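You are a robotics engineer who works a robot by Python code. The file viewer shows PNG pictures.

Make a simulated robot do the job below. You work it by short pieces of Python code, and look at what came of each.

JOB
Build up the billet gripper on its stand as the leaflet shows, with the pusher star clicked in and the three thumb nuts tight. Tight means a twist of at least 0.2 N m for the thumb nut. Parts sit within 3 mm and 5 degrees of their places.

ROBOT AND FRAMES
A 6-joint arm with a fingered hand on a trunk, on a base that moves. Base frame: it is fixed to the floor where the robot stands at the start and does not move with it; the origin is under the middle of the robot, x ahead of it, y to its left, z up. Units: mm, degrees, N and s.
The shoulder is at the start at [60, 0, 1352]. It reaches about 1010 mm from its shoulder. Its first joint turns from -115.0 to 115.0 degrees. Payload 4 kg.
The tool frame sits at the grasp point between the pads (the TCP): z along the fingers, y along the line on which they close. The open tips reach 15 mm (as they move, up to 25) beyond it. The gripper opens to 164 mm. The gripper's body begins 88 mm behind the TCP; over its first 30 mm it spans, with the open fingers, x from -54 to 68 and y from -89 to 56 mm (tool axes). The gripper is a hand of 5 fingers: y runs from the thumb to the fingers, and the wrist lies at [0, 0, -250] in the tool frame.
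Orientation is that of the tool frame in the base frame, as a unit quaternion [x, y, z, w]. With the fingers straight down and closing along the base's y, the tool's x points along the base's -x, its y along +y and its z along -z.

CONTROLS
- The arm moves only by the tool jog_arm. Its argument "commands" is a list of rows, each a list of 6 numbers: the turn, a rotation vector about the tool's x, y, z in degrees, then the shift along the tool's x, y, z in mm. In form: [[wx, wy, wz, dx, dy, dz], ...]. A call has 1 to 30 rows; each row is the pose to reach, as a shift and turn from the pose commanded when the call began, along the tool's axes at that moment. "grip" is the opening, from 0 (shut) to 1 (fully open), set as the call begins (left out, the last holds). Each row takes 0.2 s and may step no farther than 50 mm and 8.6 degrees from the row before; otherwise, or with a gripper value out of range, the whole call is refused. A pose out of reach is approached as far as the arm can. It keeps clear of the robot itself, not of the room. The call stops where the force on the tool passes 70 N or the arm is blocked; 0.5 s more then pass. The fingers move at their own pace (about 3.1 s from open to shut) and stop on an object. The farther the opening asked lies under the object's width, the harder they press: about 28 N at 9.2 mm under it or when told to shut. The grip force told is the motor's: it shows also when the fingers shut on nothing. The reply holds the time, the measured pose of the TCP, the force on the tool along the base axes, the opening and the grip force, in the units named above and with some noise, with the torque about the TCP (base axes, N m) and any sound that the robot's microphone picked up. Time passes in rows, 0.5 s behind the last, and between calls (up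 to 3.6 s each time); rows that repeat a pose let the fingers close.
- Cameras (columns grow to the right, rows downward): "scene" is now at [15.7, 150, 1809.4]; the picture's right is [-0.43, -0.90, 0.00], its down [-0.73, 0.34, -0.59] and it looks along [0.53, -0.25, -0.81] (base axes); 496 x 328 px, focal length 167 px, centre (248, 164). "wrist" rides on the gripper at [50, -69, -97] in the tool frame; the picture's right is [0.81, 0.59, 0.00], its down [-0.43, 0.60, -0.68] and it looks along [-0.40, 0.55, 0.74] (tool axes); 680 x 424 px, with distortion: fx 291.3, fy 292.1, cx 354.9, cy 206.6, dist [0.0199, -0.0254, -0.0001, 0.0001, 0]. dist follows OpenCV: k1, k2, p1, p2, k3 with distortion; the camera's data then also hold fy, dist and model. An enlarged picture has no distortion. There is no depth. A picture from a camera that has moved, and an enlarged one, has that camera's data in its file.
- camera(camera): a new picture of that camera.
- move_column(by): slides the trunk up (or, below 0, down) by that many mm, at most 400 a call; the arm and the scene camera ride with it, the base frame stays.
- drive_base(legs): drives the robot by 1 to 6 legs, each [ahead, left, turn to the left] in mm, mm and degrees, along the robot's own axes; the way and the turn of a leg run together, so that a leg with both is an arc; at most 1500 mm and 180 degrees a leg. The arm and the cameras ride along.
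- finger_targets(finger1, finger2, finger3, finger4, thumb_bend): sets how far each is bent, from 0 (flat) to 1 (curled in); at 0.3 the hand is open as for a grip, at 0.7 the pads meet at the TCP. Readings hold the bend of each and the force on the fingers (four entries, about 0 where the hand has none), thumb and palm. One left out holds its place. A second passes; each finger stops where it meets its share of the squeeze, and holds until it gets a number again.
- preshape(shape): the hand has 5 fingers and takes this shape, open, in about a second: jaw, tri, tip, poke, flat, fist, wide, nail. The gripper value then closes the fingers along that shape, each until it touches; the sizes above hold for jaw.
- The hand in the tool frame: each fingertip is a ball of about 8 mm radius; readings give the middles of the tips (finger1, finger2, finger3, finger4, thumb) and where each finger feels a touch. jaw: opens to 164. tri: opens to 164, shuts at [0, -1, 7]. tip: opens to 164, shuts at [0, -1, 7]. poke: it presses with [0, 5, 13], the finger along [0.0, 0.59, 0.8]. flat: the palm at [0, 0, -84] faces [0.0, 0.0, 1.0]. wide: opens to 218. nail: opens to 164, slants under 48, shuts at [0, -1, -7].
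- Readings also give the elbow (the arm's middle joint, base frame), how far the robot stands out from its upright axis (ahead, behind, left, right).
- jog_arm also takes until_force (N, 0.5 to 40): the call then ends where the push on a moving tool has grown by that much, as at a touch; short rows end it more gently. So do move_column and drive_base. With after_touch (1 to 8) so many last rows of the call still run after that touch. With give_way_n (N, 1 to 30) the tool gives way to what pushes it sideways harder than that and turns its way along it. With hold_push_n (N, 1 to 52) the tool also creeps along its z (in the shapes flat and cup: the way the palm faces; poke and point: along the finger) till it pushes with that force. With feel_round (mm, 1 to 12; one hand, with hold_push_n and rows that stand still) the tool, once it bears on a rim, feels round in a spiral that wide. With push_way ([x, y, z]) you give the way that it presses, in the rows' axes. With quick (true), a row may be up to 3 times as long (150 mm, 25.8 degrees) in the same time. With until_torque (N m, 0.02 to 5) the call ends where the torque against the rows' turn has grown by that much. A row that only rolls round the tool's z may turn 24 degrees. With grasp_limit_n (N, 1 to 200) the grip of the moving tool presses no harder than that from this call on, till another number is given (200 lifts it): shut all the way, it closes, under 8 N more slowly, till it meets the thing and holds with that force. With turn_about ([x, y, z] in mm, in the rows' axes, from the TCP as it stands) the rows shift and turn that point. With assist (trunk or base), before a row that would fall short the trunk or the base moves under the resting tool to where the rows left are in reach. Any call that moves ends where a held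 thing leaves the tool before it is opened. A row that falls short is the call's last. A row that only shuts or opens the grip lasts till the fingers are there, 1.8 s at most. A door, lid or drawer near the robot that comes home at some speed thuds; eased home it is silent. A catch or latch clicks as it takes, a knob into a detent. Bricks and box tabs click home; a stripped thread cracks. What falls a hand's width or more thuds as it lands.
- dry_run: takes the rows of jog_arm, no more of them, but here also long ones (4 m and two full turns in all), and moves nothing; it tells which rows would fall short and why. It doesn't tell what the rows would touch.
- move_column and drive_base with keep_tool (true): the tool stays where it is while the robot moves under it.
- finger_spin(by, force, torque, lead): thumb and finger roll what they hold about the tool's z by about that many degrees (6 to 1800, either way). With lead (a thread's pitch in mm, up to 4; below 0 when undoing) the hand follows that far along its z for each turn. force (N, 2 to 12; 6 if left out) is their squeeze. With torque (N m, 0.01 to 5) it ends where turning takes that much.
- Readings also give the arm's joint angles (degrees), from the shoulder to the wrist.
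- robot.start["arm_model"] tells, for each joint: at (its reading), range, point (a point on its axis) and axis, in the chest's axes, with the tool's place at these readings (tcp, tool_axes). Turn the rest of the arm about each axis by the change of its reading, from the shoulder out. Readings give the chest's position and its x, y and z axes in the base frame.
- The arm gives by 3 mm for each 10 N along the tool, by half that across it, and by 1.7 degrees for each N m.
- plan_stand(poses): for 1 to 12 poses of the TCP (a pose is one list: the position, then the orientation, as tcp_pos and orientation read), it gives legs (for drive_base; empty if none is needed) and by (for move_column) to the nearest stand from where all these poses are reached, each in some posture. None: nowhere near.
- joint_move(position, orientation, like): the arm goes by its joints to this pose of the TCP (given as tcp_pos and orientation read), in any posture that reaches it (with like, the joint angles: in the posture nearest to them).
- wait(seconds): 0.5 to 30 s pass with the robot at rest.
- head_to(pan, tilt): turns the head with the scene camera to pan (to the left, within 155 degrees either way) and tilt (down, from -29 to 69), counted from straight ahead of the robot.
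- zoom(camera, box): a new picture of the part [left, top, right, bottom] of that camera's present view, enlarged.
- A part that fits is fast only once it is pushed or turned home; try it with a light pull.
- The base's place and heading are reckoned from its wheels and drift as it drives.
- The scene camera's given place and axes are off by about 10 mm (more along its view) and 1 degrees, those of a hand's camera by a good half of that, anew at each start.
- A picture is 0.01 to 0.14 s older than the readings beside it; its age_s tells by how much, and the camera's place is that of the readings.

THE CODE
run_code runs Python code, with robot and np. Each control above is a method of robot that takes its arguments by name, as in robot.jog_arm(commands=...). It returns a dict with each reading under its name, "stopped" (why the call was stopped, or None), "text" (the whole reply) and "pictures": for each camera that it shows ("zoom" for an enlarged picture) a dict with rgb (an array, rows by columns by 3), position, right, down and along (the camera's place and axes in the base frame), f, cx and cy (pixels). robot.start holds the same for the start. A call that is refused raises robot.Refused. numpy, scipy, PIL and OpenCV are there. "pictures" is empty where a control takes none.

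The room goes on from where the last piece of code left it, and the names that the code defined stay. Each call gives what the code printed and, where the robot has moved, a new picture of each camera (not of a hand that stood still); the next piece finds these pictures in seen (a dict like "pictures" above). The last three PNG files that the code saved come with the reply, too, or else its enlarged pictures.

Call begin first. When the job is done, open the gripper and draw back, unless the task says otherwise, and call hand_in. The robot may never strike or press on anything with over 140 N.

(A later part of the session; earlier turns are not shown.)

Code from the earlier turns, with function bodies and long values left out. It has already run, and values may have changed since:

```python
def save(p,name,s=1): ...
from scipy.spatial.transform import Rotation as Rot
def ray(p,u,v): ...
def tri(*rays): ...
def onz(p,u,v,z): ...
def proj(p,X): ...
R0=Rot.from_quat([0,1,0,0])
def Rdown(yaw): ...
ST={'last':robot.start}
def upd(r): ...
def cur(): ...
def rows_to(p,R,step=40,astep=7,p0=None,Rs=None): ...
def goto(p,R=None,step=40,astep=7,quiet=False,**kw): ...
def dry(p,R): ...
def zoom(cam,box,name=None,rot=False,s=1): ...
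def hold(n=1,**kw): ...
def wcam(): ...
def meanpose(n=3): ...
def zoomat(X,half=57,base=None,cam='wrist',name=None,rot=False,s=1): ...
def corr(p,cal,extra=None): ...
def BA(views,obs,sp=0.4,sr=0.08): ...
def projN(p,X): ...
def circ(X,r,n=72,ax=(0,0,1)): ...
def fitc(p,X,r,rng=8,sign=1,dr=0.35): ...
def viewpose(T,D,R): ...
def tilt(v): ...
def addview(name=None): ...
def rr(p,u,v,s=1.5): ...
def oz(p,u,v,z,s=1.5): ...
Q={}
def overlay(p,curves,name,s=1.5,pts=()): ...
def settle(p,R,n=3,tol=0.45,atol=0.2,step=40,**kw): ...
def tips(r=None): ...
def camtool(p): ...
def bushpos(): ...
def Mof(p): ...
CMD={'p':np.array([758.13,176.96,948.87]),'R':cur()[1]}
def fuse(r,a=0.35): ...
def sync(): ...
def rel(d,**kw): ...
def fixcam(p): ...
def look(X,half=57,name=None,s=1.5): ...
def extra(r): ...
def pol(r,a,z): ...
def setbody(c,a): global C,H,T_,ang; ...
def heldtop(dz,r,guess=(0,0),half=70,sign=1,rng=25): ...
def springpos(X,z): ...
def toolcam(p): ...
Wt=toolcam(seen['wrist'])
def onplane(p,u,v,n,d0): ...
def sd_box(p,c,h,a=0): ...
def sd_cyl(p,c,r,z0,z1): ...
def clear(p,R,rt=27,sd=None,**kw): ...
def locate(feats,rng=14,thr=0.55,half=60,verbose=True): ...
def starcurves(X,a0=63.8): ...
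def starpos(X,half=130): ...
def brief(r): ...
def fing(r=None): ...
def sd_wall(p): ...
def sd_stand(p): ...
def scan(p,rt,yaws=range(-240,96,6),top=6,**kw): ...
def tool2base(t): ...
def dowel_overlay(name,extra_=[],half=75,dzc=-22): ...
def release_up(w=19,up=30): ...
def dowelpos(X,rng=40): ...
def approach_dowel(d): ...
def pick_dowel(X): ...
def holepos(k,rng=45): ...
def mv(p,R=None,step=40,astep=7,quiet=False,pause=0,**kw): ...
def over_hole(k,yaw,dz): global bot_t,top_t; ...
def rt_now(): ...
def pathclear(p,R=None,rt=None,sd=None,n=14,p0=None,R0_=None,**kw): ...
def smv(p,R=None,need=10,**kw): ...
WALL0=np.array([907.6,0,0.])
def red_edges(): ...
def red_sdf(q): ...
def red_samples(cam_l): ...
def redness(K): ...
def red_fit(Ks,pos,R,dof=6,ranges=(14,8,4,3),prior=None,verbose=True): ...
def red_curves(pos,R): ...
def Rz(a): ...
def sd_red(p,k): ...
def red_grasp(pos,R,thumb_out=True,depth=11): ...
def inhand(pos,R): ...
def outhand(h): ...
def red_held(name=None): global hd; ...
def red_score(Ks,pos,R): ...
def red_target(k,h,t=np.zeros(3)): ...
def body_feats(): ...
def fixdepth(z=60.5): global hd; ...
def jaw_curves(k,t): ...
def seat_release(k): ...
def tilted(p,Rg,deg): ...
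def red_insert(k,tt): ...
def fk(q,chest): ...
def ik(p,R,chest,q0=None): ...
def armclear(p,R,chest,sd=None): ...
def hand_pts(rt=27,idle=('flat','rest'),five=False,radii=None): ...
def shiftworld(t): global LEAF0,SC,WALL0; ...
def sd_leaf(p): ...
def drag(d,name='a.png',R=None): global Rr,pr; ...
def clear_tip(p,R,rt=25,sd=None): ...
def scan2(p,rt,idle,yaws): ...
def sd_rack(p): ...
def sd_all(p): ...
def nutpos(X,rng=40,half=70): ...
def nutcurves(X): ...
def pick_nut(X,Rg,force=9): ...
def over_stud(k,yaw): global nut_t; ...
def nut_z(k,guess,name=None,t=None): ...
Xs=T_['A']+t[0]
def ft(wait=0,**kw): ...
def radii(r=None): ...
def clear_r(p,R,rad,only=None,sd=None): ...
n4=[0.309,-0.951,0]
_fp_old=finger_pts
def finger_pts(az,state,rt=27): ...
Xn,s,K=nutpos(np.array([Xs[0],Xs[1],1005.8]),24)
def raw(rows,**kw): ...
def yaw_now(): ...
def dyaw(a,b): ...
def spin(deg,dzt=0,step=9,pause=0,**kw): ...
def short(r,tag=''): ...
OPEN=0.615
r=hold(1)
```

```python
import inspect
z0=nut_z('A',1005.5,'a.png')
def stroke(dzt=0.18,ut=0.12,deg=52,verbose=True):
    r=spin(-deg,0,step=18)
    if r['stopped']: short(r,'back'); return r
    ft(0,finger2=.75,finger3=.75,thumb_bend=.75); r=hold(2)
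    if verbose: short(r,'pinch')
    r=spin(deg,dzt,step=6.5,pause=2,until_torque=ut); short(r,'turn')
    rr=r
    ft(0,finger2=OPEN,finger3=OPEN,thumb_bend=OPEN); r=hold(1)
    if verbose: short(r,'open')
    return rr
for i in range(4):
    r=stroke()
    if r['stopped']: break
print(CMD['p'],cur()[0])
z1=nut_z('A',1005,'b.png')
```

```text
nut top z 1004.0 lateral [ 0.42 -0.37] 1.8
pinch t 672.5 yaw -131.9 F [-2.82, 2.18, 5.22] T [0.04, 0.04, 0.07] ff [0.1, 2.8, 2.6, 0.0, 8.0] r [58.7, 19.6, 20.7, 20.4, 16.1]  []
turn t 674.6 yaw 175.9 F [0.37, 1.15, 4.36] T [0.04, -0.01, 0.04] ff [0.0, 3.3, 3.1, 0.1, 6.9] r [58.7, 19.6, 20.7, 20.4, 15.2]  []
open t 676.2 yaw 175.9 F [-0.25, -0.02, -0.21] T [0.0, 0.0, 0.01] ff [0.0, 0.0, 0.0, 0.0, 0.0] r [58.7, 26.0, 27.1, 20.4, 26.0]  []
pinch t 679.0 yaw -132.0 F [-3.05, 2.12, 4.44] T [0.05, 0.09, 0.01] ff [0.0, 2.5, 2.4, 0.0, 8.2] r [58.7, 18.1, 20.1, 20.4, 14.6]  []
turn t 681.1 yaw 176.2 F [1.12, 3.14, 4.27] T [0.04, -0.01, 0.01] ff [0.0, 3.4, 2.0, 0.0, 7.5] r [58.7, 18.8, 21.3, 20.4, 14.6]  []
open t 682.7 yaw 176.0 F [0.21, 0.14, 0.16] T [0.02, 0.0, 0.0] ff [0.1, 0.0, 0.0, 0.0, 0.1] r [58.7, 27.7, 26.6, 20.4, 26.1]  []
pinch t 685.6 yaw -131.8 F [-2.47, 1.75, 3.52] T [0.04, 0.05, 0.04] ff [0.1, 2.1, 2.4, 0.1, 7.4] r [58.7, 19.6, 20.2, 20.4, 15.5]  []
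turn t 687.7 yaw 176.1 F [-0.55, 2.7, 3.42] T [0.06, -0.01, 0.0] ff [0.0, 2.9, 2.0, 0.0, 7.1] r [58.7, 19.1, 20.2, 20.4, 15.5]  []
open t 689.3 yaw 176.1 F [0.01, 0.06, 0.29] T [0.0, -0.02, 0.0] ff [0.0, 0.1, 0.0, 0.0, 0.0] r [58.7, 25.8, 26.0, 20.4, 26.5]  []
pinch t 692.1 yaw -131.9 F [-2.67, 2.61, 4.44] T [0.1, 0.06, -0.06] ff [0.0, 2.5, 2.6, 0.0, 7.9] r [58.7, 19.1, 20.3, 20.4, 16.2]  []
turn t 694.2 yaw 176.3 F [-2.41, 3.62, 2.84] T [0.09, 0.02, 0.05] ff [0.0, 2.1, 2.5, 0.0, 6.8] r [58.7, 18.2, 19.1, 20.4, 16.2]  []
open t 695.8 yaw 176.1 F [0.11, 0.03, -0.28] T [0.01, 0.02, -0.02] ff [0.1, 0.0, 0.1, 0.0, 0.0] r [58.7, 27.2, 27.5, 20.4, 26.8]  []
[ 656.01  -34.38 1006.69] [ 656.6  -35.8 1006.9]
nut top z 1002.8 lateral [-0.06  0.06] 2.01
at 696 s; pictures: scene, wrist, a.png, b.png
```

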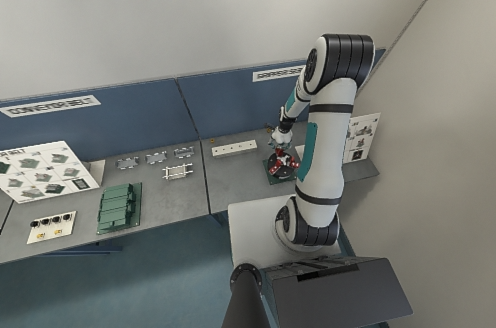

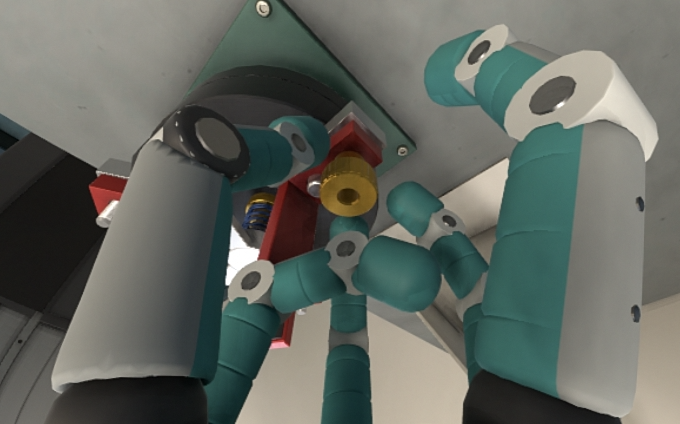

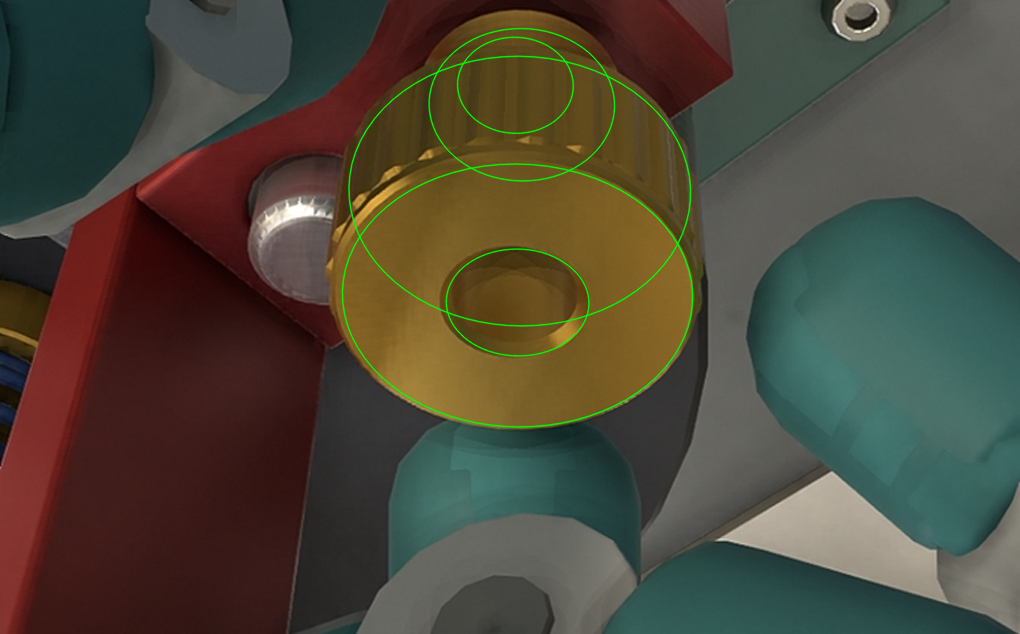

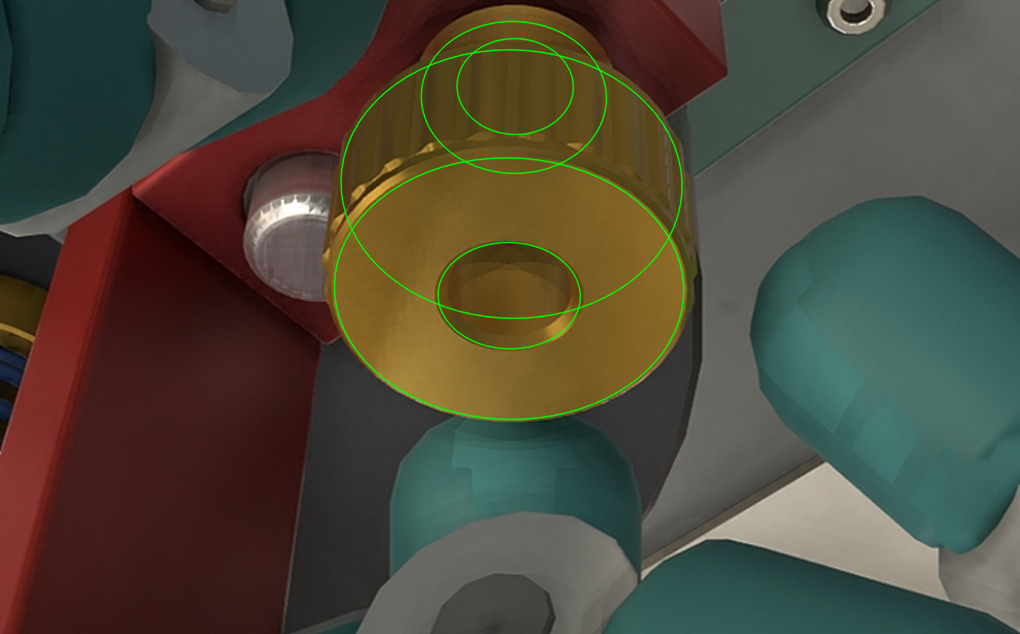

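```python
for i in range(8):
    r=stroke(verbose=False)
    if r['stopped']: break
print(CMD['p'],cur()[0])
z1=nut_z('A',1002,'b.png')
```

```text
turn t 700.7 yaw 176.1 F [0.12, 1.86, 4.21] T [0.05, 0.02, 0.04] ff [0.0, 3.6, 2.4, 0.0, 6.1] r [58.7, 19.2, 18.6, 20.4, 16.0]  []
turn t 707.4 yaw 176.0 F [-0.49, 3.86, 3.4] T [0.07, 0.0, -0.01] ff [0.1, 2.6, 2.0, 0.0, 6.9] r [58.7, 19.4, 20.5, 20.4, 15.7]  []
turn t 713.9 yaw 176.2 F [-0.89, 3.44, 4.12] T [0.05, 0.02, 0.03] ff [0.0, 2.7, 2.1, 0.0, 7.3] r [58.7, 19.2, 20.3, 20.4, 15.7]  []
turn t 720.4 yaw 176.1 F [-0.65, 4.29, 2.04] T [0.09, 0.04, 0.01] ff [0.0, 2.6, 1.9, 0.1, 7.2] r [58.7, 19.8, 19.9, 20.4, 15.8]  []
turn t 727.0 yaw 176.0 F [-0.39, 1.76, 2.57] T [0.09, 0.01, 0.0] ff [0.0, 2.4, 2.6, 0.0, 6.7] r [58.7, 19.8, 20.2, 20.4, 15.6]  []
turn t 733.4 yaw 176.2 F [-0.88, 1.27, 5.94] T [0.01, 0.01, 0.03] ff [0.0, 3.1, 3.4, 0.0, 6.4] r [58.7, 18.6, 19.7, 20.4, 16.0]  []
turn t 740.1 yaw 176.1 F [-0.87, 3.67, 2.3] T [0.05, 0.01, 0.02] ff [0.0, 2.2, 2.0, 0.0, 6.8] r [58.7, 19.3, 19.6, 20.4, 15.7]  []
turn t 747.0 yaw 176.2 F [-1.24, 2.76, 3.95] T [0.05, 0.01, 0.03] ff [0.0, 3.2, 2.4, 0.0, 6.6] r [58.7, 19.6, 18.7, 20.4, 16.0]  []
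[ 656.01  -34.38 1005.25] [ 656.2  -35.7 1004.8]
nut top z 1001.5 lateral [ 0.15 -0.14] 1.74
at 749 s; pictures: scene, wrist, b.png
```

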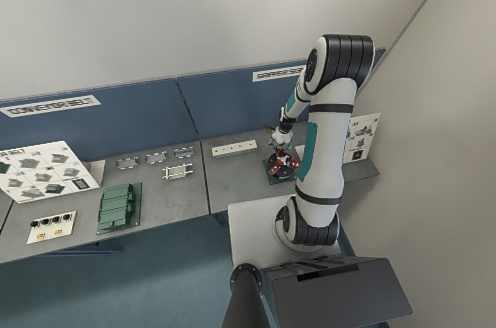

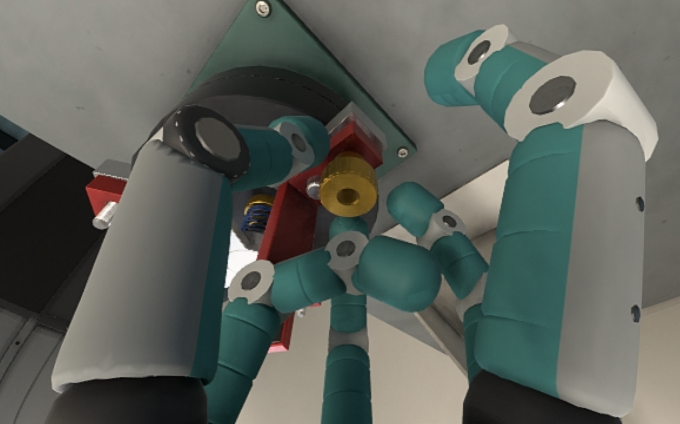

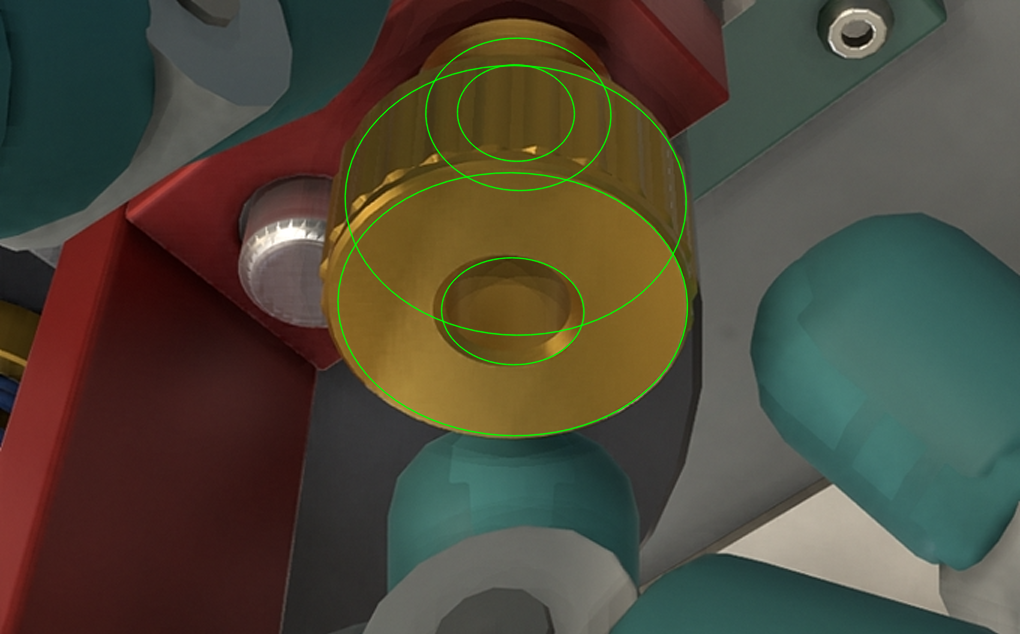

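```python
for i in range(8):
    r=stroke(dzt=0.12,verbose=False)
    if r['stopped'] or r['ft_torque'][2]>0.1: break
print(CMD['p'],cur()[0])
z1=nut_z('A',1001,'b.png')
```

```text
turn t 753.5 yaw 176.2 F [-1.38, 1.96, 2.5] T [0.02, 0.02, 0.02] ff [0.1, 3.3, 2.8, 0.1, 5.8] r [58.7, 19.0, 19.2, 20.4, 16.2]  []
turn t 760.0 yaw 176.1 F [1.31, 3.15, 4.17] T [0.05, -0.02, 0.05] ff [0.1, 3.5, 1.5, 0.0, 7.1] r [58.7, 19.2, 21.8, 20.4, 15.8]  []
turn t 766.5 yaw 176.1 F [-2.1, 4.19, 4.86] T [0.03, -0.01, 0.02] ff [0.1, 2.2, 2.6, 0.0, 7.2] r [58.7, 20.6, 20.6, 20.4, 15.8]  []
turn t 773.0 yaw 175.9 F [-0.88, 3.95, 3.46] T [0.08, -0.01, 0.0] ff [0.0, 2.1, 2.2, 0.1, 6.3] r [58.7, 19.4, 19.9, 20.4, 16.3]  []
turn t 779.6 yaw 176.1 F [-0.58, 4.05, 2.26] T [0.04, 0.02, 0.04] ff [0.1, 2.5, 2.2, 0.0, 7.0] r [58.7, 18.8, 19.6, 20.4, 15.4]  []
turn t 786.5 yaw 176.1 F [-1.67, 2.04, 4.15] T [0.02, 0.03, 0.03] ff [0.0, 3.3, 3.0, 0.0, 6.4] r [58.7, 19.4, 18.5, 20.4, 16.3]  []
turn t 793.4 yaw 176.1 F [-0.47, 3.97, 2.3] T [0.04, -0.02, 0.02] ff [0.0, 2.2, 2.3, 0.1, 7.3] r [58.7, 19.1, 19.7, 20.4, 15.8]  []
turn t 800.1 yaw 175.9 F [-0.25, 2.05, 2.65] T [-0.01, -0.01, 0.05] ff [0.0, 2.8, 2.1, 0.0, 5.3] r [58.7, 20.4, 21.0, 20.4, 16.4]  []
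[ 656.01  -34.38 1004.29] [ 655.7  -34.9 1004.1]
nut top z 1001.0 lateral [ 0.64 -0.57] 1.78
at 802 s; pictures: scene, wrist, b.png
```

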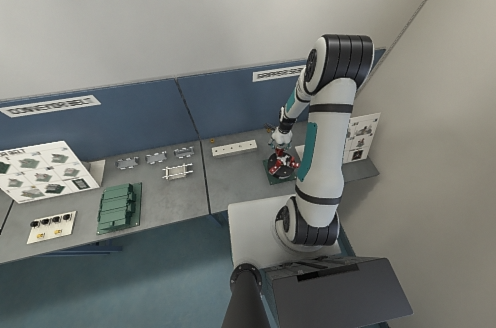

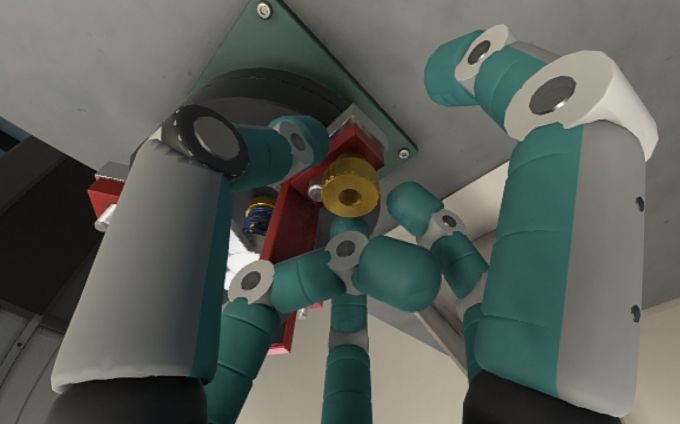

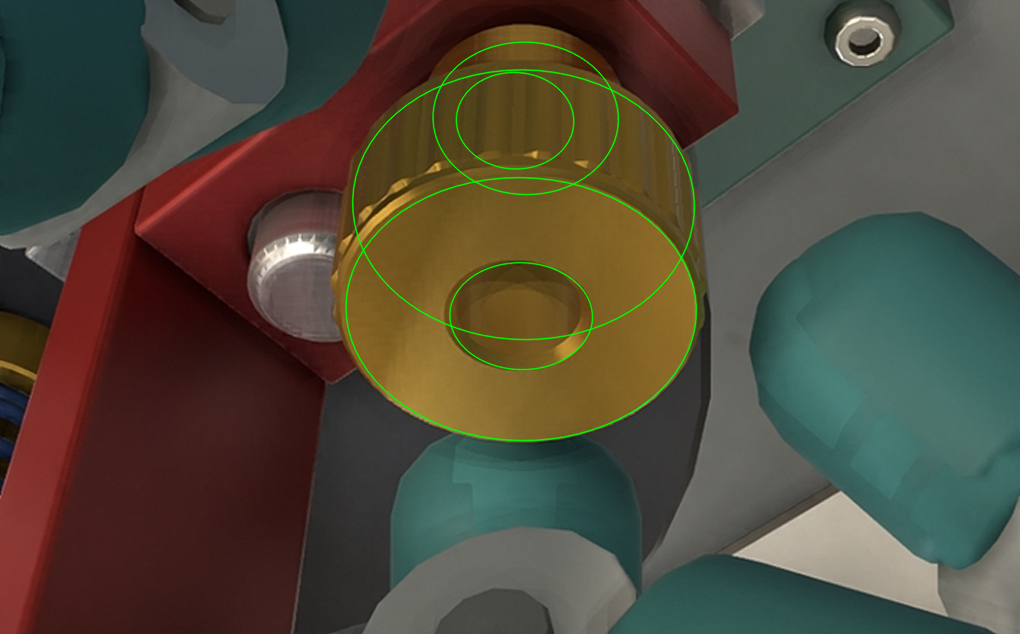

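```python
for i in range(8):
    r=stroke(dzt=0.06,verbose=False)
    if r['stopped'] or r['ft_torque'][2]>0.1: break
print(CMD['p'],cur()[0])
z1=nut_z('A',1001,'b.png')
```

```text
turn t 806.7 yaw 176.1 F [-1.36, 2.68, 2.36] T [0.04, 0.03, -0.02] ff [0.0, 2.6, 2.4, 0.0, 6.2] r [58.7, 20.0, 20.6, 20.4, 15.5]  []
turn t 813.3 yaw 176.1 F [-0.94, 3.94, 3.49] T [0.05, 0.01, 0.04] ff [0.1, 2.3, 2.3, 0.0, 7.2] r [58.7, 18.6, 20.7, 20.4, 15.7]  []
turn t 819.9 yaw 176.0 F [0.26, 3.9, 1.54] T [0.06, 0.01, 0.01] ff [0.0, 2.4, 1.9, 0.0, 6.7] r [58.7, 18.7, 20.4, 20.4, 15.7]  []
turn t 826.4 yaw 176.2 F [0.52, 3.49, 1.92] T [0.07, 0.01, 0.02] ff [0.0, 2.9, 1.6, 0.0, 6.8] r [58.7, 19.5, 20.4, 20.4, 16.0]  []
turn t 832.9 yaw 176.0 F [-0.98, 1.42, 3.1] T [0.09, 0.02, 0.04] ff [0.1, 2.9, 2.8, 0.1, 5.9] r [58.7, 18.8, 20.3, 20.4, 15.1]  []
turn t 839.4 yaw 176.2 F [0.62, 3.71, 2.13] T [0.04, 0.0, 0.02] ff [0.1, 2.9, 1.8, 0.0, 7.0] r [58.7, 18.6, 19.9, 20.4, 16.4]  []
turn t 845.9 yaw 176.0 F [-0.37, 3.33, 4.01] T [0.08, 0.0, 0.02] ff [0.1, 2.0, 2.2, 0.0, 6.4] r [58.7, 19.3, 20.6, 20.4, 16.6]  []
turn t 852.6 yaw 176.1 F [-0.5, 3.69, 2.67] T [0.06, 0.01, -0.01] ff [0.0, 2.7, 1.8, 0.1, 7.5] r [58.7, 19.0, 19.5, 20.4, 15.9]  []
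[ 656.    -34.38 1003.81] [ 655.9  -36.2 1003.5]
nut top z 999.5 lateral [-0.26  0.23] 1.75
at 854 s; pictures: scene, wrist, b.png
```

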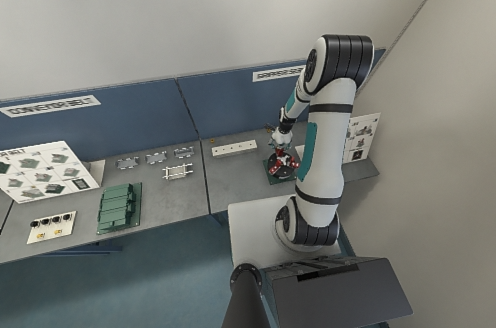

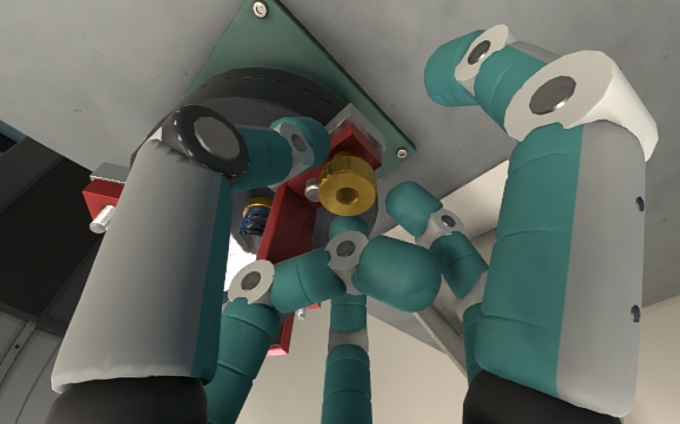

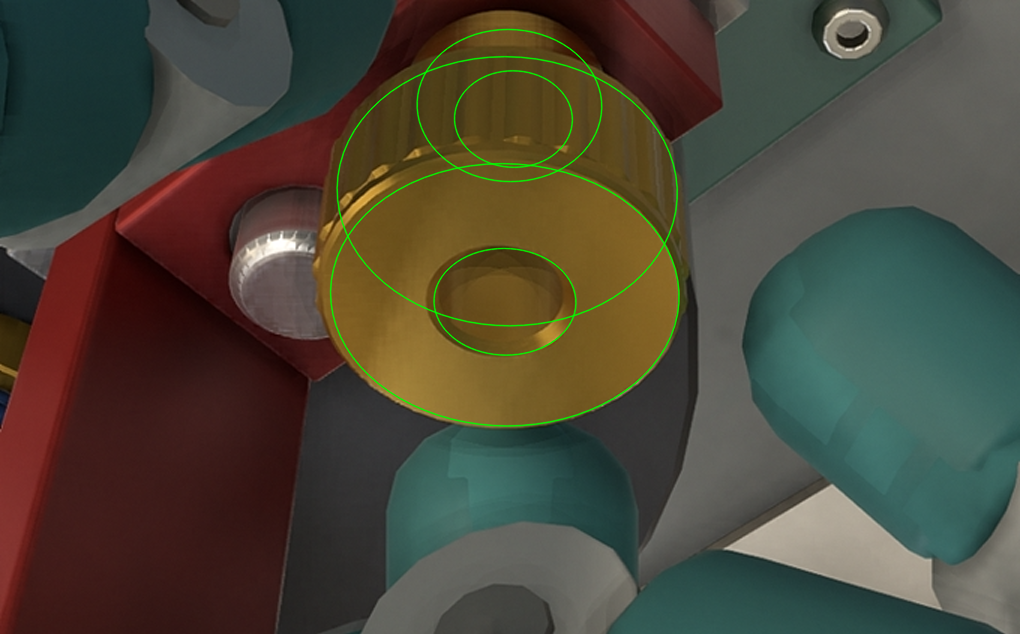

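```python
for i in range(8):
    r=stroke(dzt=0.03,verbose=False)
    if r['stopped'] or r['ft_torque'][2]>0.1: break
print(CMD['p'],cur()[0])
z1=nut_z('A',1001,'b.png')
```

```text
turn t 859.4 yaw 176.1 F [-0.07, 4.06, 4.53] T [0.06, 0.0, 0.04] ff [0.1, 2.9, 2.0, 0.0, 7.7] r [58.7, 19.0, 19.7, 20.4, 16.3]  []
turn t 866.1 yaw 176.3 F [-1.75, 3.97, 2.91] T [0.07, 0.02, 0.03] ff [0.0, 2.0, 1.9, 0.0, 6.5] r [58.7, 18.8, 19.9, 20.4, 16.0]  []
turn t 873.8 yaw 176.2 F [-1.41, 4.12, 2.03] T [0.06, 0.0, 0.12] ff [0.1, 3.5, 1.8, 0.1, 7.7] r [58.7, 19.2, 20.4, 20.4, 15.6]  []
[ 656.    -34.38 1003.72] [ 656.6  -35.2 1003.6]
nut top z 998.6 lateral [-0.39  0.35] 1.89
at 875 s; pictures: scene, wrist, b.png
```

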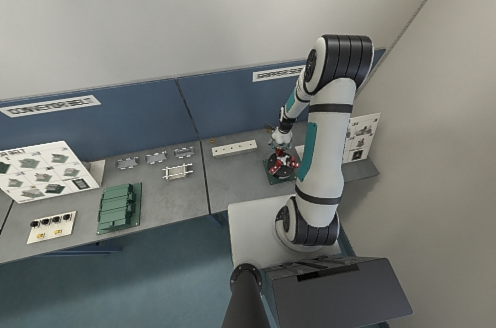

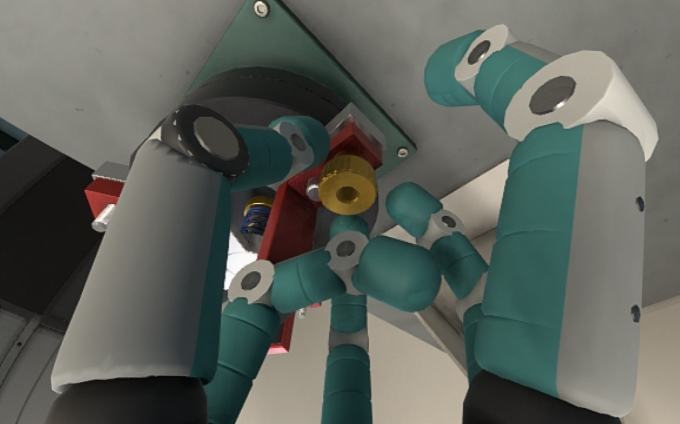

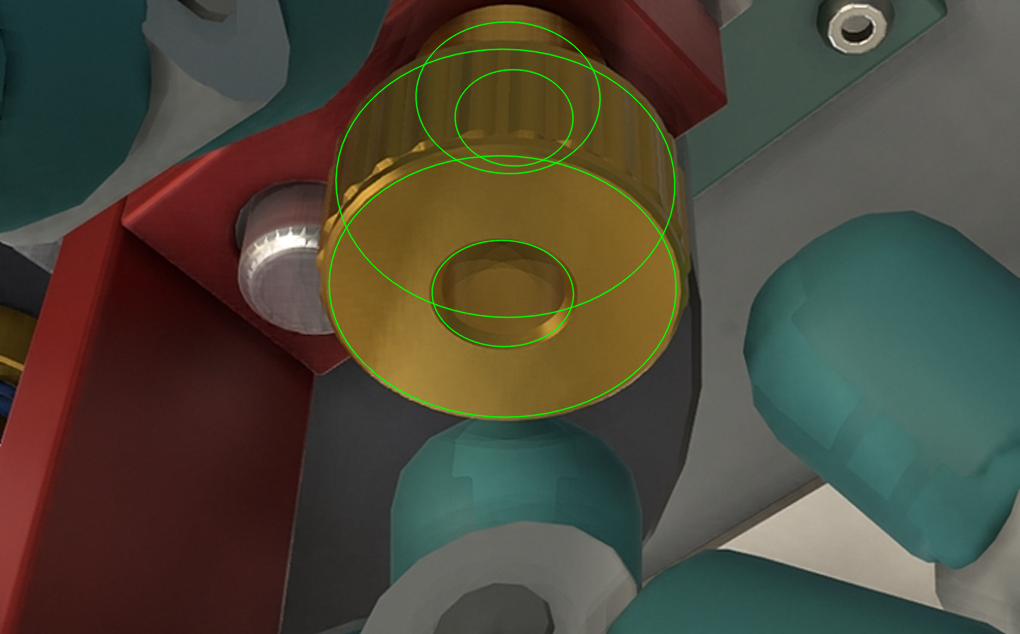

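```python
def meanT(n=3):
    Ts=[];Fs=[]
    for i in range(n):
        r=upd(robot.wait(seconds=0.5));Ts.append(r['ft_torque']);Fs.append(r.get('mean force',r['force']))
    return np.mean(Ts,0).round(3),np.mean(Fs,0).round(1),r
def tighten(target=0.35,lim=26,maxdeg=52,stepdeg=4,back=52):
    if back: spin(-back,0,step=18)
    hold(1,grasp_limit_n=lim)
    T0,F0,r=meanT(2);print('free',T0,F0)
    ft(0,finger2=.8,finger3=.8,thumb_bend=.8);r=hold(3);short(r,'pinch')
    tot=0
    while tot<maxdeg:
        r=spin(stepdeg,0,step=stepdeg/2,pause=1);tot+=stepdeg
        print(tot,r['ft_torque'],r['force'],r['finger forces'][:5],r['stopped'],[l for l in r['text'].split('\n') if 'heard' in l])
        if r['ft_torque'][2]-T0[2]>=target or r['stopped'] or np.linalg.norm(r['force'])>22: break
    T,F,r=meanT(3);print('held',T,F,'net',T[2]-T0[2]);short(r)
    return tot
tot=tighten()
```

```text
free [0.   0.01 0.01] [ 0.1  0.1 -0. ]
pinch t 879.5 yaw -132.0 F [-3.3, 2.33, 0.22] T [0.09, 0.1, 0.0] ff [0.0, 8.2, 8.5, 0.1, 18.0] r [58.7, 17.8, 18.7, 20.4, 15.2]  []
4 [0.09, 0.04, 0.09] [-2.4, 1.3, -0.5] [0.0, 8.4, 8.3, 0.0, 17.0] None []
8 [0.06, 0.09, 0.12] [-4.6, 2.6, 0.4] [0.0, 8.9, 7.7, 0.1, 19.0] None []
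12 [0.11, 0.1, 0.07] [-3.6, 0.9, 1.2] [0.0, 9.1, 8.0, 0.0, 18.5] None []
16 [0.08, 0.09, 0.11] [-3.4, 1.9, 0.9] [0.0, 9.0, 7.8, 0.1, 18.2] None []
20 [0.09, 0.07, 0.13] [-5.1, 2.4, 1.0] [0.0, 8.7, 7.7, 0.0, 19.8] None []
24 [0.12, 0.07, 0.17] [-4.5, 2.5, -0.2] [0.0, 9.2, 7.9, 0.0, 18.9] None []
28 [0.06, 0.09, 0.16] [-5.1, 1.0, 1.0] [0.0, 9.1, 8.5, 0.0, 19.5] None []
32 [0.1, 0.09, 0.2] [-6.4, 1.9, 0.4] [0.0, 9.8, 7.9, 0.1, 20.2] None []
36 [0.12, 0.09, 0.21] [-4.1, 4.7, 0.8] [0.0, 10.0, 7.5, 0.0, 20.4] None []
40 [0.12, 0.08, 0.23] [-5.5, 3.0, -1.0] [0.0, 9.6, 8.1, 0.0, 20.4] None []
44 [0.09, 0.1, 0.22] [-4.8, 3.8, 0.2] [0.1, 10.9, 7.5, 0.1, 21.1] None []
48 [0.1, 0.08, 0.24] [-4.6, 2.6, 0.6] [0.1, 11.3, 8.1, 0.0, 21.3] None []
52 [0.07, 0.03, 0.22] [-5.6, 1.1, 0.0] [0.0, 10.9, 8.8, 0.0, 20.0] None []
held [0.09 0.03 0.23] [-4.5  1.2  0. ] net 0.223
 t 890.5 yaw 176.4 F [-4.13, 1.45, -0.29] T [0.11, 0.03, 0.24] ff [0.1, 10.8, 8.6, 0.1, 19.7] r [58.7, 21.0, 19.4, 20.4, 15.2]  []
at 891 s; pictures: scene, wrist
```

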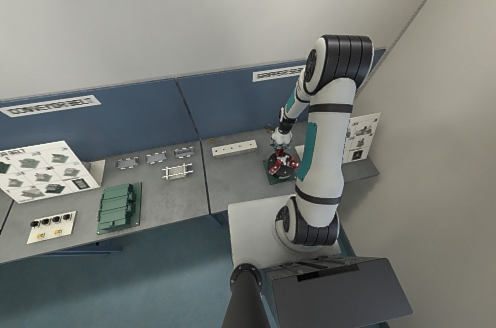

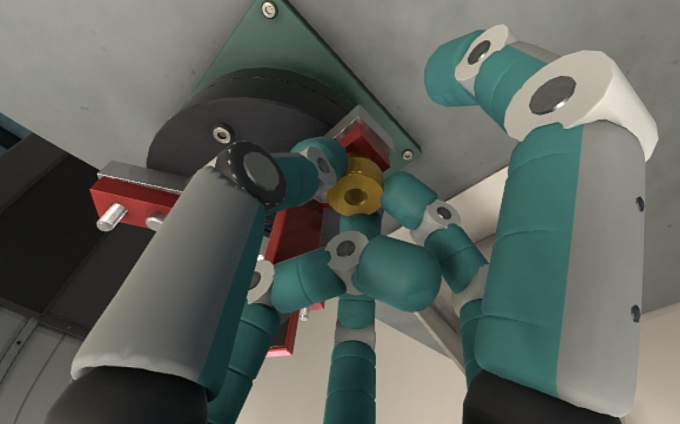

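```python
def unpinch():
    ft(0,finger2=OPEN,finger3=OPEN,thumb_bend=OPEN); r=hold(2); short(r,'open')
unpinch()
tot=tighten(target=0.33,lim=32)
```

```text
open t 892.2 yaw 176.2 F [0.22, -0.3, -0.19] T [0.0, 0.0, 0.02] ff [0.0, 0.0, 0.0, 0.0, 0.1] r [58.7, 26.0, 26.1, 20.4, 27.3]  []
free [ 0.   -0.01  0.01] [ 0.1  0.1 -0.2]
pinch t 896.3 yaw -131.8 F [-2.72, 0.64, 0.11] T [0.08, 0.07, 0.0] ff [0.0, 9.4, 7.7, 0.0, 17.1] r [58.7, 19.7, 18.2, 20.4, 15.8]  []
4 [0.05, 0.13, 0.1] [-4.8, -1.2, 0.5] [0.1, 9.1, 8.5, 0.1, 18.8] None []
8 [0.05, 0.06, 0.06] [-2.9, -2.0, -0.8] [0.1, 9.7, 9.3, 0.0, 17.7] None []
12 [0.07, 0.1, 0.07] [-4.2, -0.6, 0.4] [0.1, 7.9, 9.7, 0.0, 16.3] None []
16 [0.09, 0.08, 0.09] [-2.6, 0.0, 0.4] [0.0, 7.6, 9.5, 0.1, 15.9] None []
20 [0.05, 0.08, 0.09] [-2.7, 1.0, -0.2] [0.1, 7.5, 9.6, 0.0, 15.4] None []
24 [0.01, 0.1, 0.09] [-2.7, -0.5, 0.3] [0.1, 7.7, 9.9, 0.0, 15.5] None []
28 [0.06, 0.06, 0.15] [-2.5, 0.9, 0.2] [0.0, 7.8, 9.6, 0.1, 16.1] None []
32 [0.06, 0.06, 0.14] [-2.5, 2.8, -0.6] [0.0, 8.1, 9.4, 0.0, 16.7] None []
36 [0.07, 0.04, 0.17] [-1.9, 0.7, -0.4] [0.0, 8.5, 9.2, 0.0, 16.8] None []
40 [0.11, 0.06, 0.18] [-2.3, 3.6, 0.2] [0.0, 8.9, 8.4, 0.0, 18.7] None []
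44 [0.06, 0.08, 0.22] [-1.6, 4.2, -0.4] [0.0, 10.0, 8.1, 0.1, 18.5] None []
48 [0.09, 0.06, 0.22] [-4.4, 4.4, -0.1] [0.0, 9.7, 8.3, 0.0, 19.7] None []
52 [0.05, 0.04, 0.22] [-4.0, 2.5, 0.6] [0.0, 10.0, 9.2, 0.0, 19.9] None []
held [0.09 0.08 0.26] [-4.2  3.7  0.5] net 0.252
 t 907.5 yaw 176.8 F [-4.48, 4.1, 0.51] T [0.09, 0.07, 0.27] ff [0.1, 10.0, 9.0, 0.0, 20.2] r [58.7, 19.5, 18.5, 20.4, 14.4]  []
at 908 s; pictures: scene, wrist
```

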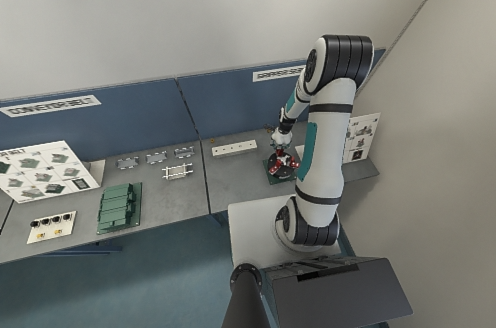

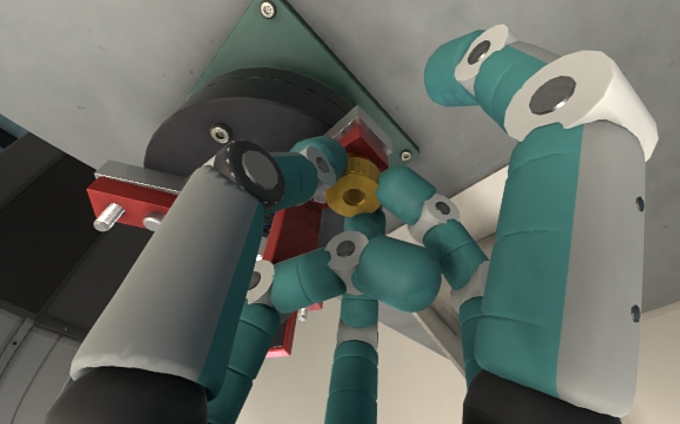

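```python
print(radii(ST['last']))
print(ST['last']['text'])
for y in range(-110,-216,-5):
    print(y, clear_r(CMD['p'],Rdown(y),[58.7,20,20,-1,16]), clear_r(CMD['p'],Rdown(y),[58.7,26.5,26.5,-1,26.5]))
```

```text
[(58.7, 6.3), (19.5, 4.4), (18.5, 4.0), (20.4, -47.4), (14.4, 8.1)]
clock: 907.5
tcp_pos: [654.1, -33.0, 1002.8]
orientation: [1.0, -0.028, -0.003, -0.002]
force: [-4.5, 3.4, -0.5]
mean force: [-4.48, 4.1, 0.51]
ft_torque: [0.09, 0.07, 0.27]
grip_width: 41.5
finger_force: 19.7
shape: fingers
bend: [0.45, 0.66, 0.67, 1.0, 0.68]
finger forces: [0.1, 10.0, 9.0, 0.0, 20.2, 0.0]
fingertips: [[55.9, -17.8, 6.3], [17.4, 8.9, 4.4], [-4.0, 18.1, 4.0], [19.7, 5.4, -47.4], [0.0, -14.4, 8.1]]
touch: [-, [13.0, 7.0, 4.0], [-0.4, 13.6, 4.0], -, [2.1, -10.5, 8.4]]
joint angles: [11.7, 38.8, 0.0, 115.8, 0.8, 25.7, 80.6]
elbow: [449.6, 9.0, 1602.4]
trunk travel left (down, up): [-880.0, 110.0]
robot x, y, heading: [141.9, 56.3, -0.3]
stands out: [598.0, 348.0, 317.0, 318.0]
chest position: [145.6, 60.4, 1350.5]
chest axes: [[1.0, -0.0048, -0.001], [0.0048, 1.0, -0.0009], [0.0011, 0.0009, 1.0]]
head pan, tilt: [-10.1, 62.1]
-110 (-5, 'th') (-4, 'th')
-115 (-2, 'th') (-1, 'th')
-120 (1, 'th') (2, 'th')
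-125 (4, 'th') (5, 'th')
-130 (6, 'th') (7, 'f4')
-135 (6, 'f4') (6, 'f4')
-140 (6, 'f4') (6, 'f4')
-145 (5, 'f4') (5, 'f4')
-150 (5, 'f4') (5, 'f4')
-155 (5, 'f4') (5, 'f4')
-160 (5, 'f4') (5, 'f4')
-165 (5, 'f4') (5, 'f4')
-170 (5, 'f4') (5, 'f4')
-175 (6, 'f4') (6, 'f4')
-180 (6, 'f4') (6, 'f4')
-185 (5, 'f3') (5, 'f3')
-190 (2, 'f3') (2, 'f3')
-195 (-2, 'f3') (-1, 'f3')
-200 (-5, 'f3') (-4, 'f3')
-205 (-8, 'f3') (-8, 'f3')
-210 (-10, 'f3') (-10, 'f3')
-215 (-13, 'f3') (-13, 'f3')
at 908 s; pictures: none, as the robot has not moved
```

```python
for i in range(4):
    r=spin(2,0,step=2,pause=1)
    print(round(yaw_now(),1),r['ft_torque'],r['force'],r['finger forces'][:5],r['fingertips'][1:3],[l for l in r['text'].split('\n') if l.startswith('touch')])
    if np.linalg.norm(r['force'])>14: break
print(meanT(3)[:2])
K=look(Xs+[0,0,10],120,name='a.png')
```

```text
174.6 [0.08, 0.07, 0.26] [-3.7, 3.9, 0.4] [0.0, 10.0, 9.1, 0.1, 20.5] [[17.4, 8.9, 4.4], [-4.0, 18.1, 4.0]] ['touch: [-, [13.0, 6.6, 4.7], [-1.0, 14.7, 3.9], -, [2.5, -10.8, 7.7]]']
172.7 [0.09, 0.08, 0.27] [-3.7, 4.1, -0.9] [0.1, 10.0, 9.0, 0.0, 20.7] [[17.4, 8.9, 4.4], [-4.0, 18.1, 4.0]] ['touch: [-, [13.1, 7.0, 5.1], [-1.2, 14.7, 4.1], -, [1.8, -10.8, 7.4]]']
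170.5 [0.11, 0.07, 0.27] [-5.8, 3.7, 1.1] [0.1, 9.6, 9.7, 0.0, 21.2] [[17.4, 8.9, 4.4], [-2.5, 19.2, 4.2]] ['touch: [-, [12.5, 7.2, 3.5], [-1.3, 13.7, 4.4], -, [2.1, -10.5, 8.4]]']
168.5 [0.08, 0.05, 0.29] [-4.4, 4.3, 0.4] [0.0, 10.0, 9.6, 0.0, 20.8] [[17.4, 8.9, 4.4], [-2.5, 19.2, 4.2]] ['touch: [-, [13.2, 7.2, 4.2], [-0.6, 14.6, 4.2], -, [2.1, -11.1, 7.9]]']
(array([0.11, 0.08, 0.27]), array([-4.5,  4.2,  0.6]))
at 911 s; pictures: scene, wrist, a.png
```

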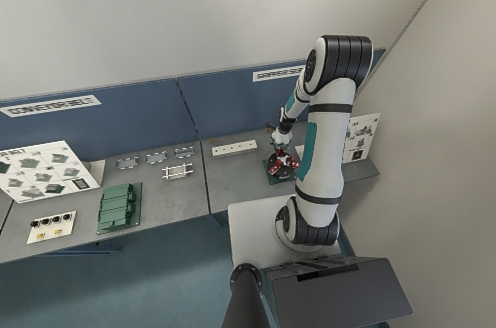

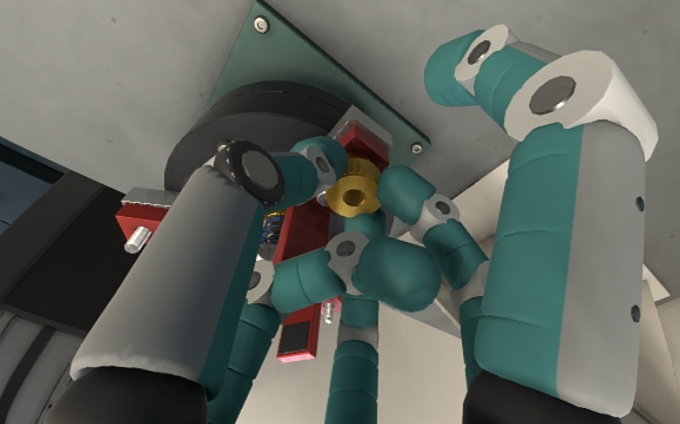

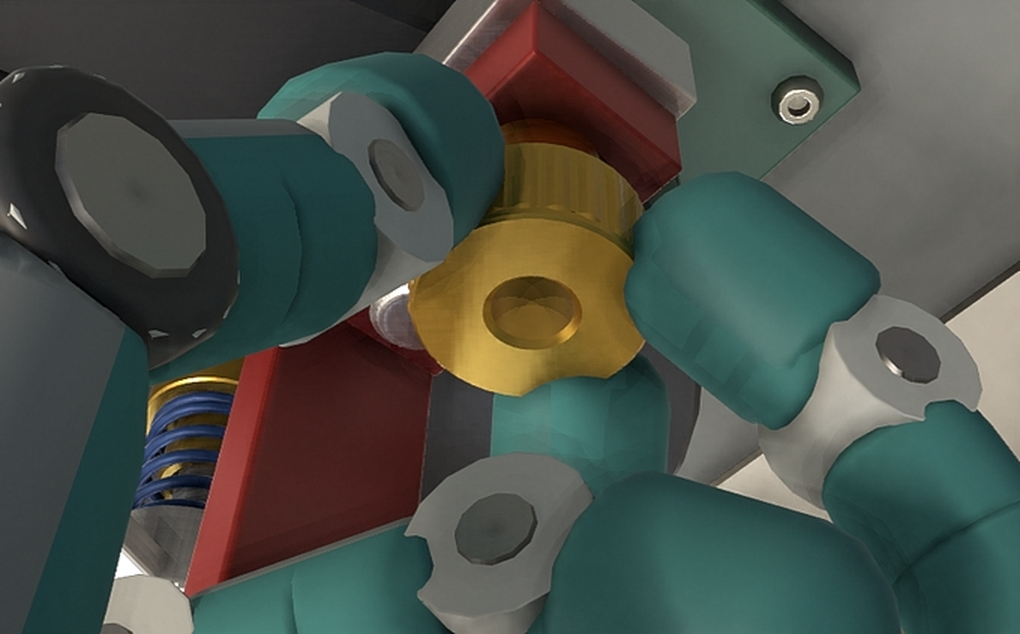

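```python
spin(-10,0,step=5)
unpinch()
y=yaw_now(); print(y)
def goyaw(yt,**kw):
    y=-np.degrees(np.arctan2(*CMD['R'].apply([0,1,0])[:2])); d=((y-yt+180)%360)-180
    return spin(d,0,step=18,**kw)
print(-np.degrees(np.arctan2(*CMD['R'].apply([0,1,0])[:2])), -np.degrees(np.arctan2(*Rdown(-150).apply([0,1,0])[:2])))
```

```text
open t 913.6 yaw 178.2 F [-0.19, -0.12, -0.07] T [-0.01, 0.0, 0.0] ff [0.0, 0.0, 0.0, 0.0, 0.0] r [58.7, 28.0, 26.7, 20.4, 27.1]  []
178.16645698179624
178.0547819014552 -150.0
at 914 s; pictures: scene, wrist
```

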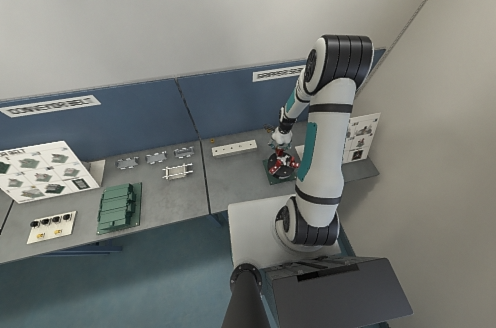

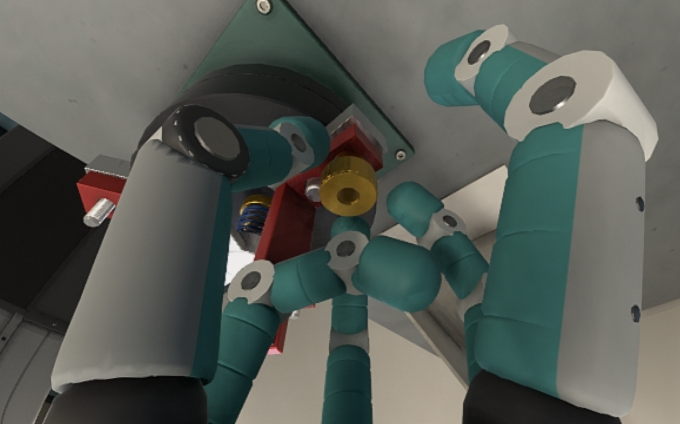

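```python
def tighten4(y0,maxdeg=58,target=0.32,extra='finger1',stepdeg=4):
    goyaw(y0)
    ft(0,**{extra:OPEN}); r=hold(3,grasp_limit_n=40)
    T0,F0,r=meanT(2);print('free',T0,F0,radii())
    ft(0,finger2=.8,finger3=.8,thumb_bend=.8,**{extra:.8});r=hold(3);short(r,'pinch')
    tot=0;last=0
    while tot<maxdeg:
        s_=min(stepdeg,maxdeg-tot);r=spin(s_,0,step=2,pause=1);tot+=s_
        tz=r['ft_torque'][2]-T0[2]
        print(tot,r['ft_torque'],r['force'],r['finger forces'][:5],r['stopped'],[l for l in r['text'].split('\n') if 'heard' in l])
        if (tz+last)/2>=target or r['stopped'] or np.linalg.norm(r['force'])>20: break
        last=tz
    T,F,r=meanT(4);print('held',T,F,'net',round(T[2]-T0[2],3));short(r);print(r['fingertips'])
    return tot
tot=tighten4(-129)
```

```text
free [-0.01  0.01  0.01] [-0.1 -0.1 -0. ] [(25.9, 6.4), (28.0, 7.1), (26.5, 6.0), (20.4, -47.4), (26.5, 7.6)]
pinch t 919.4 yaw -129.0 F [-1.13, 4.0, -0.13] T [0.02, 0.13, 0.05] ff [7.2, 8.3, 9.5, 0.0, 17.9] r [16.4, 18.1, 18.2, 20.4, 14.4]  []
4 [0.04, 0.11, 0.1] [-1.5, 5.1, 0.2] [7.5, 9.1, 9.1, 0.0, 18.5] None []
8 [0.04, 0.12, 0.14] [-1.6, 3.7, 2.8] [8.0, 9.7, 9.1, 0.0, 19.4] None []
12 [0.08, 0.1, 0.24] [-0.2, 4.4, 0.4] [8.1, 10.2, 8.5, 0.1, 19.7] None []
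16 [0.07, 0.12, 0.21] [-3.3, 3.7, 0.0] [7.6, 10.3, 8.8, 0.0, 21.0] None []
20 [0.02, 0.06, 0.07] [0.2, 5.6, 0.5] [5.5, 8.2, 11.3, 0.0, 16.0] None []
24 [0.03, 0.07, 0.05] [2.7, 5.4, -0.4] [5.2, 8.3, 11.7, 0.0, 14.3] None []
28 [0.04, 0.08, 0.12] [2.7, 6.3, -0.1] [5.6, 8.4, 10.1, 0.1, 14.0] None []
32 [0.02, 0.04, 0.13] [2.6, 6.1, -0.3] [5.6, 8.3, 10.2, 0.0, 14.1] None []
36 [0.03, 0.07, 0.18] [2.2, 7.0, -0.3] [5.5, 8.0, 10.3, 0.0, 14.2] None []
40 [0.03, 0.05, 0.18] [2.6, 8.9, 0.4] [6.4, 7.9, 10.4, 0.0, 15.8] None []
44 [0.06, 0.11, 0.23] [2.0, 7.0, -0.1] [6.4, 8.0, 11.0, 0.0, 15.9] None []
48 [0.06, 0.04, 0.26] [4.0, 8.8, -0.1] [7.6, 8.6, 11.3, 0.0, 16.8] None []
52 [0.07, 0.04, 0.27] [5.0, 9.3, -0.8] [7.9, 8.9, 11.8, 0.0, 17.6] None []
56 [0.08, 0.05, 0.34] [4.6, 8.9, -0.6] [8.2, 8.9, 11.9, 0.1, 18.7] None []
58 [0.1, 0.04, 0.25] [2.5, 8.3, -0.3] [7.9, 9.0, 12.2, 0.0, 18.7] None []
held [0.1  0.04 0.3 ] [ 2.7  7.7 -0.1] net 0.292
 t 932.0 yaw 173.6 F [2.91, 7.64, 0.16] T [0.1, 0.01, 0.32] ff [7.9, 8.7, 12.2, 0.1, 18.8] r [14.5, 18.5, 20.0, 20.4, 14.1]  []
[[10.1, -10.4, 2.5], [16.2, 8.9, 4.3], [-1.2, 20.0, 4.8], [19.7, 5.4, -47.4], [-0.4, -14.1, 8.5]]
at 932 s; pictures: scene, wrist
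```

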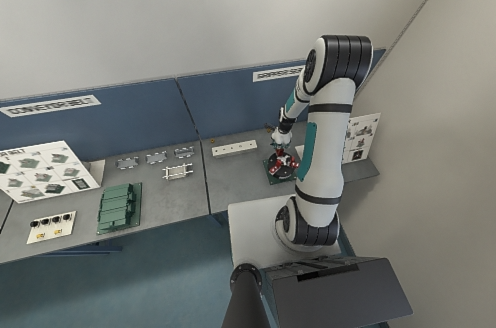

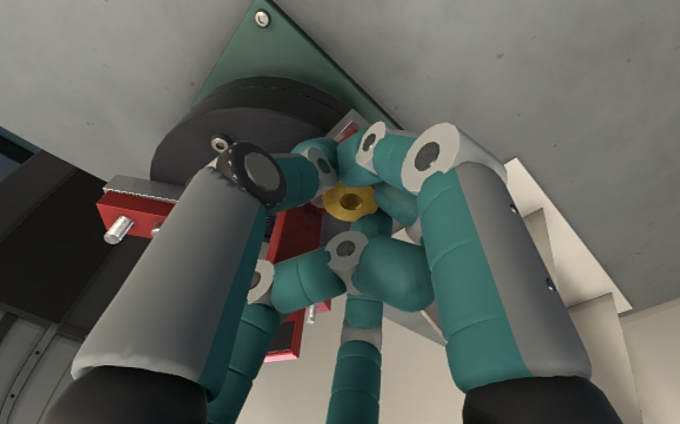

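```python
ft(0,finger1=OPEN,finger2=OPEN,finger3=OPEN,thumb_bend=OPEN); r=hold(3); short(r,'open')
goyaw(-158)
ft(0,finger1=.5,finger2=.58,finger3=.58,thumb_bend=.58); r=hold(2); short(r,'open')
mv(CMD['p']+[0,0,90],step=10,until_force=6)
print(Q, WALL0)
```

```text
open t 934.0 yaw 173.0 F [0.24, 0.0, -0.05] T [0.0, -0.01, 0.02] ff [0.1, 0.1, 0.0, 0.0, 0.0] r [27.2, 27.4, 26.3, 20.4, 26.7]  []
open t 936.4 yaw -158.1 F [-0.18, 0.52, -0.13] T [0.03, 0.04, 0.01] ff [0.1, 0.0, 0.0, 0.0, 0.0] r [48.2, 34.7, 34.6, 20.4, 35.2]  []
t 940.5 pos [ 655.6  -35.7 1093. ] ypr [-158.1     0.27    0.18] F [-0.1, 0.5, -0.6] T [0.02, 0.01, -0.01] w 35.0 ff 0.0 stop 
    cmd [ 655.78  -35.12 1093.32]
{'bush': array([759.3, 175.1, 919. ]), 'star': array([766.05, 102.41, 912.22]), 'd1': array([756.97, 229.55, 919.13]), 'd2': array([753.29, 279.58, 920.02]), 'd3': array([749.82, 329.72, 920.05]), 'nut3': array([849.47, 352.17, 885.42]), 'rackc': array([738.29,  65.01, 898.26]), 'arm1a': array([732.5 ,  95.11, 912.68]), 'arm1b': array([731.49, 106.24, 913.45]), 'arm2a': array([776.59, 135.56, 912.01]), 'arm2b': array([785.75, 131.25, 912.43]), 'arm3a': array([789.46,  77.47, 912.41]), 'arm3b': array([780.06,  71.41, 912.65]), 'nut1': array([786.96, -20.38, 886.14]), 'nut2': array([876.35, -42.05, 886.62])} [910.8  -1.3   0. ]
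at 941 s; pictures: scene, wrist
```

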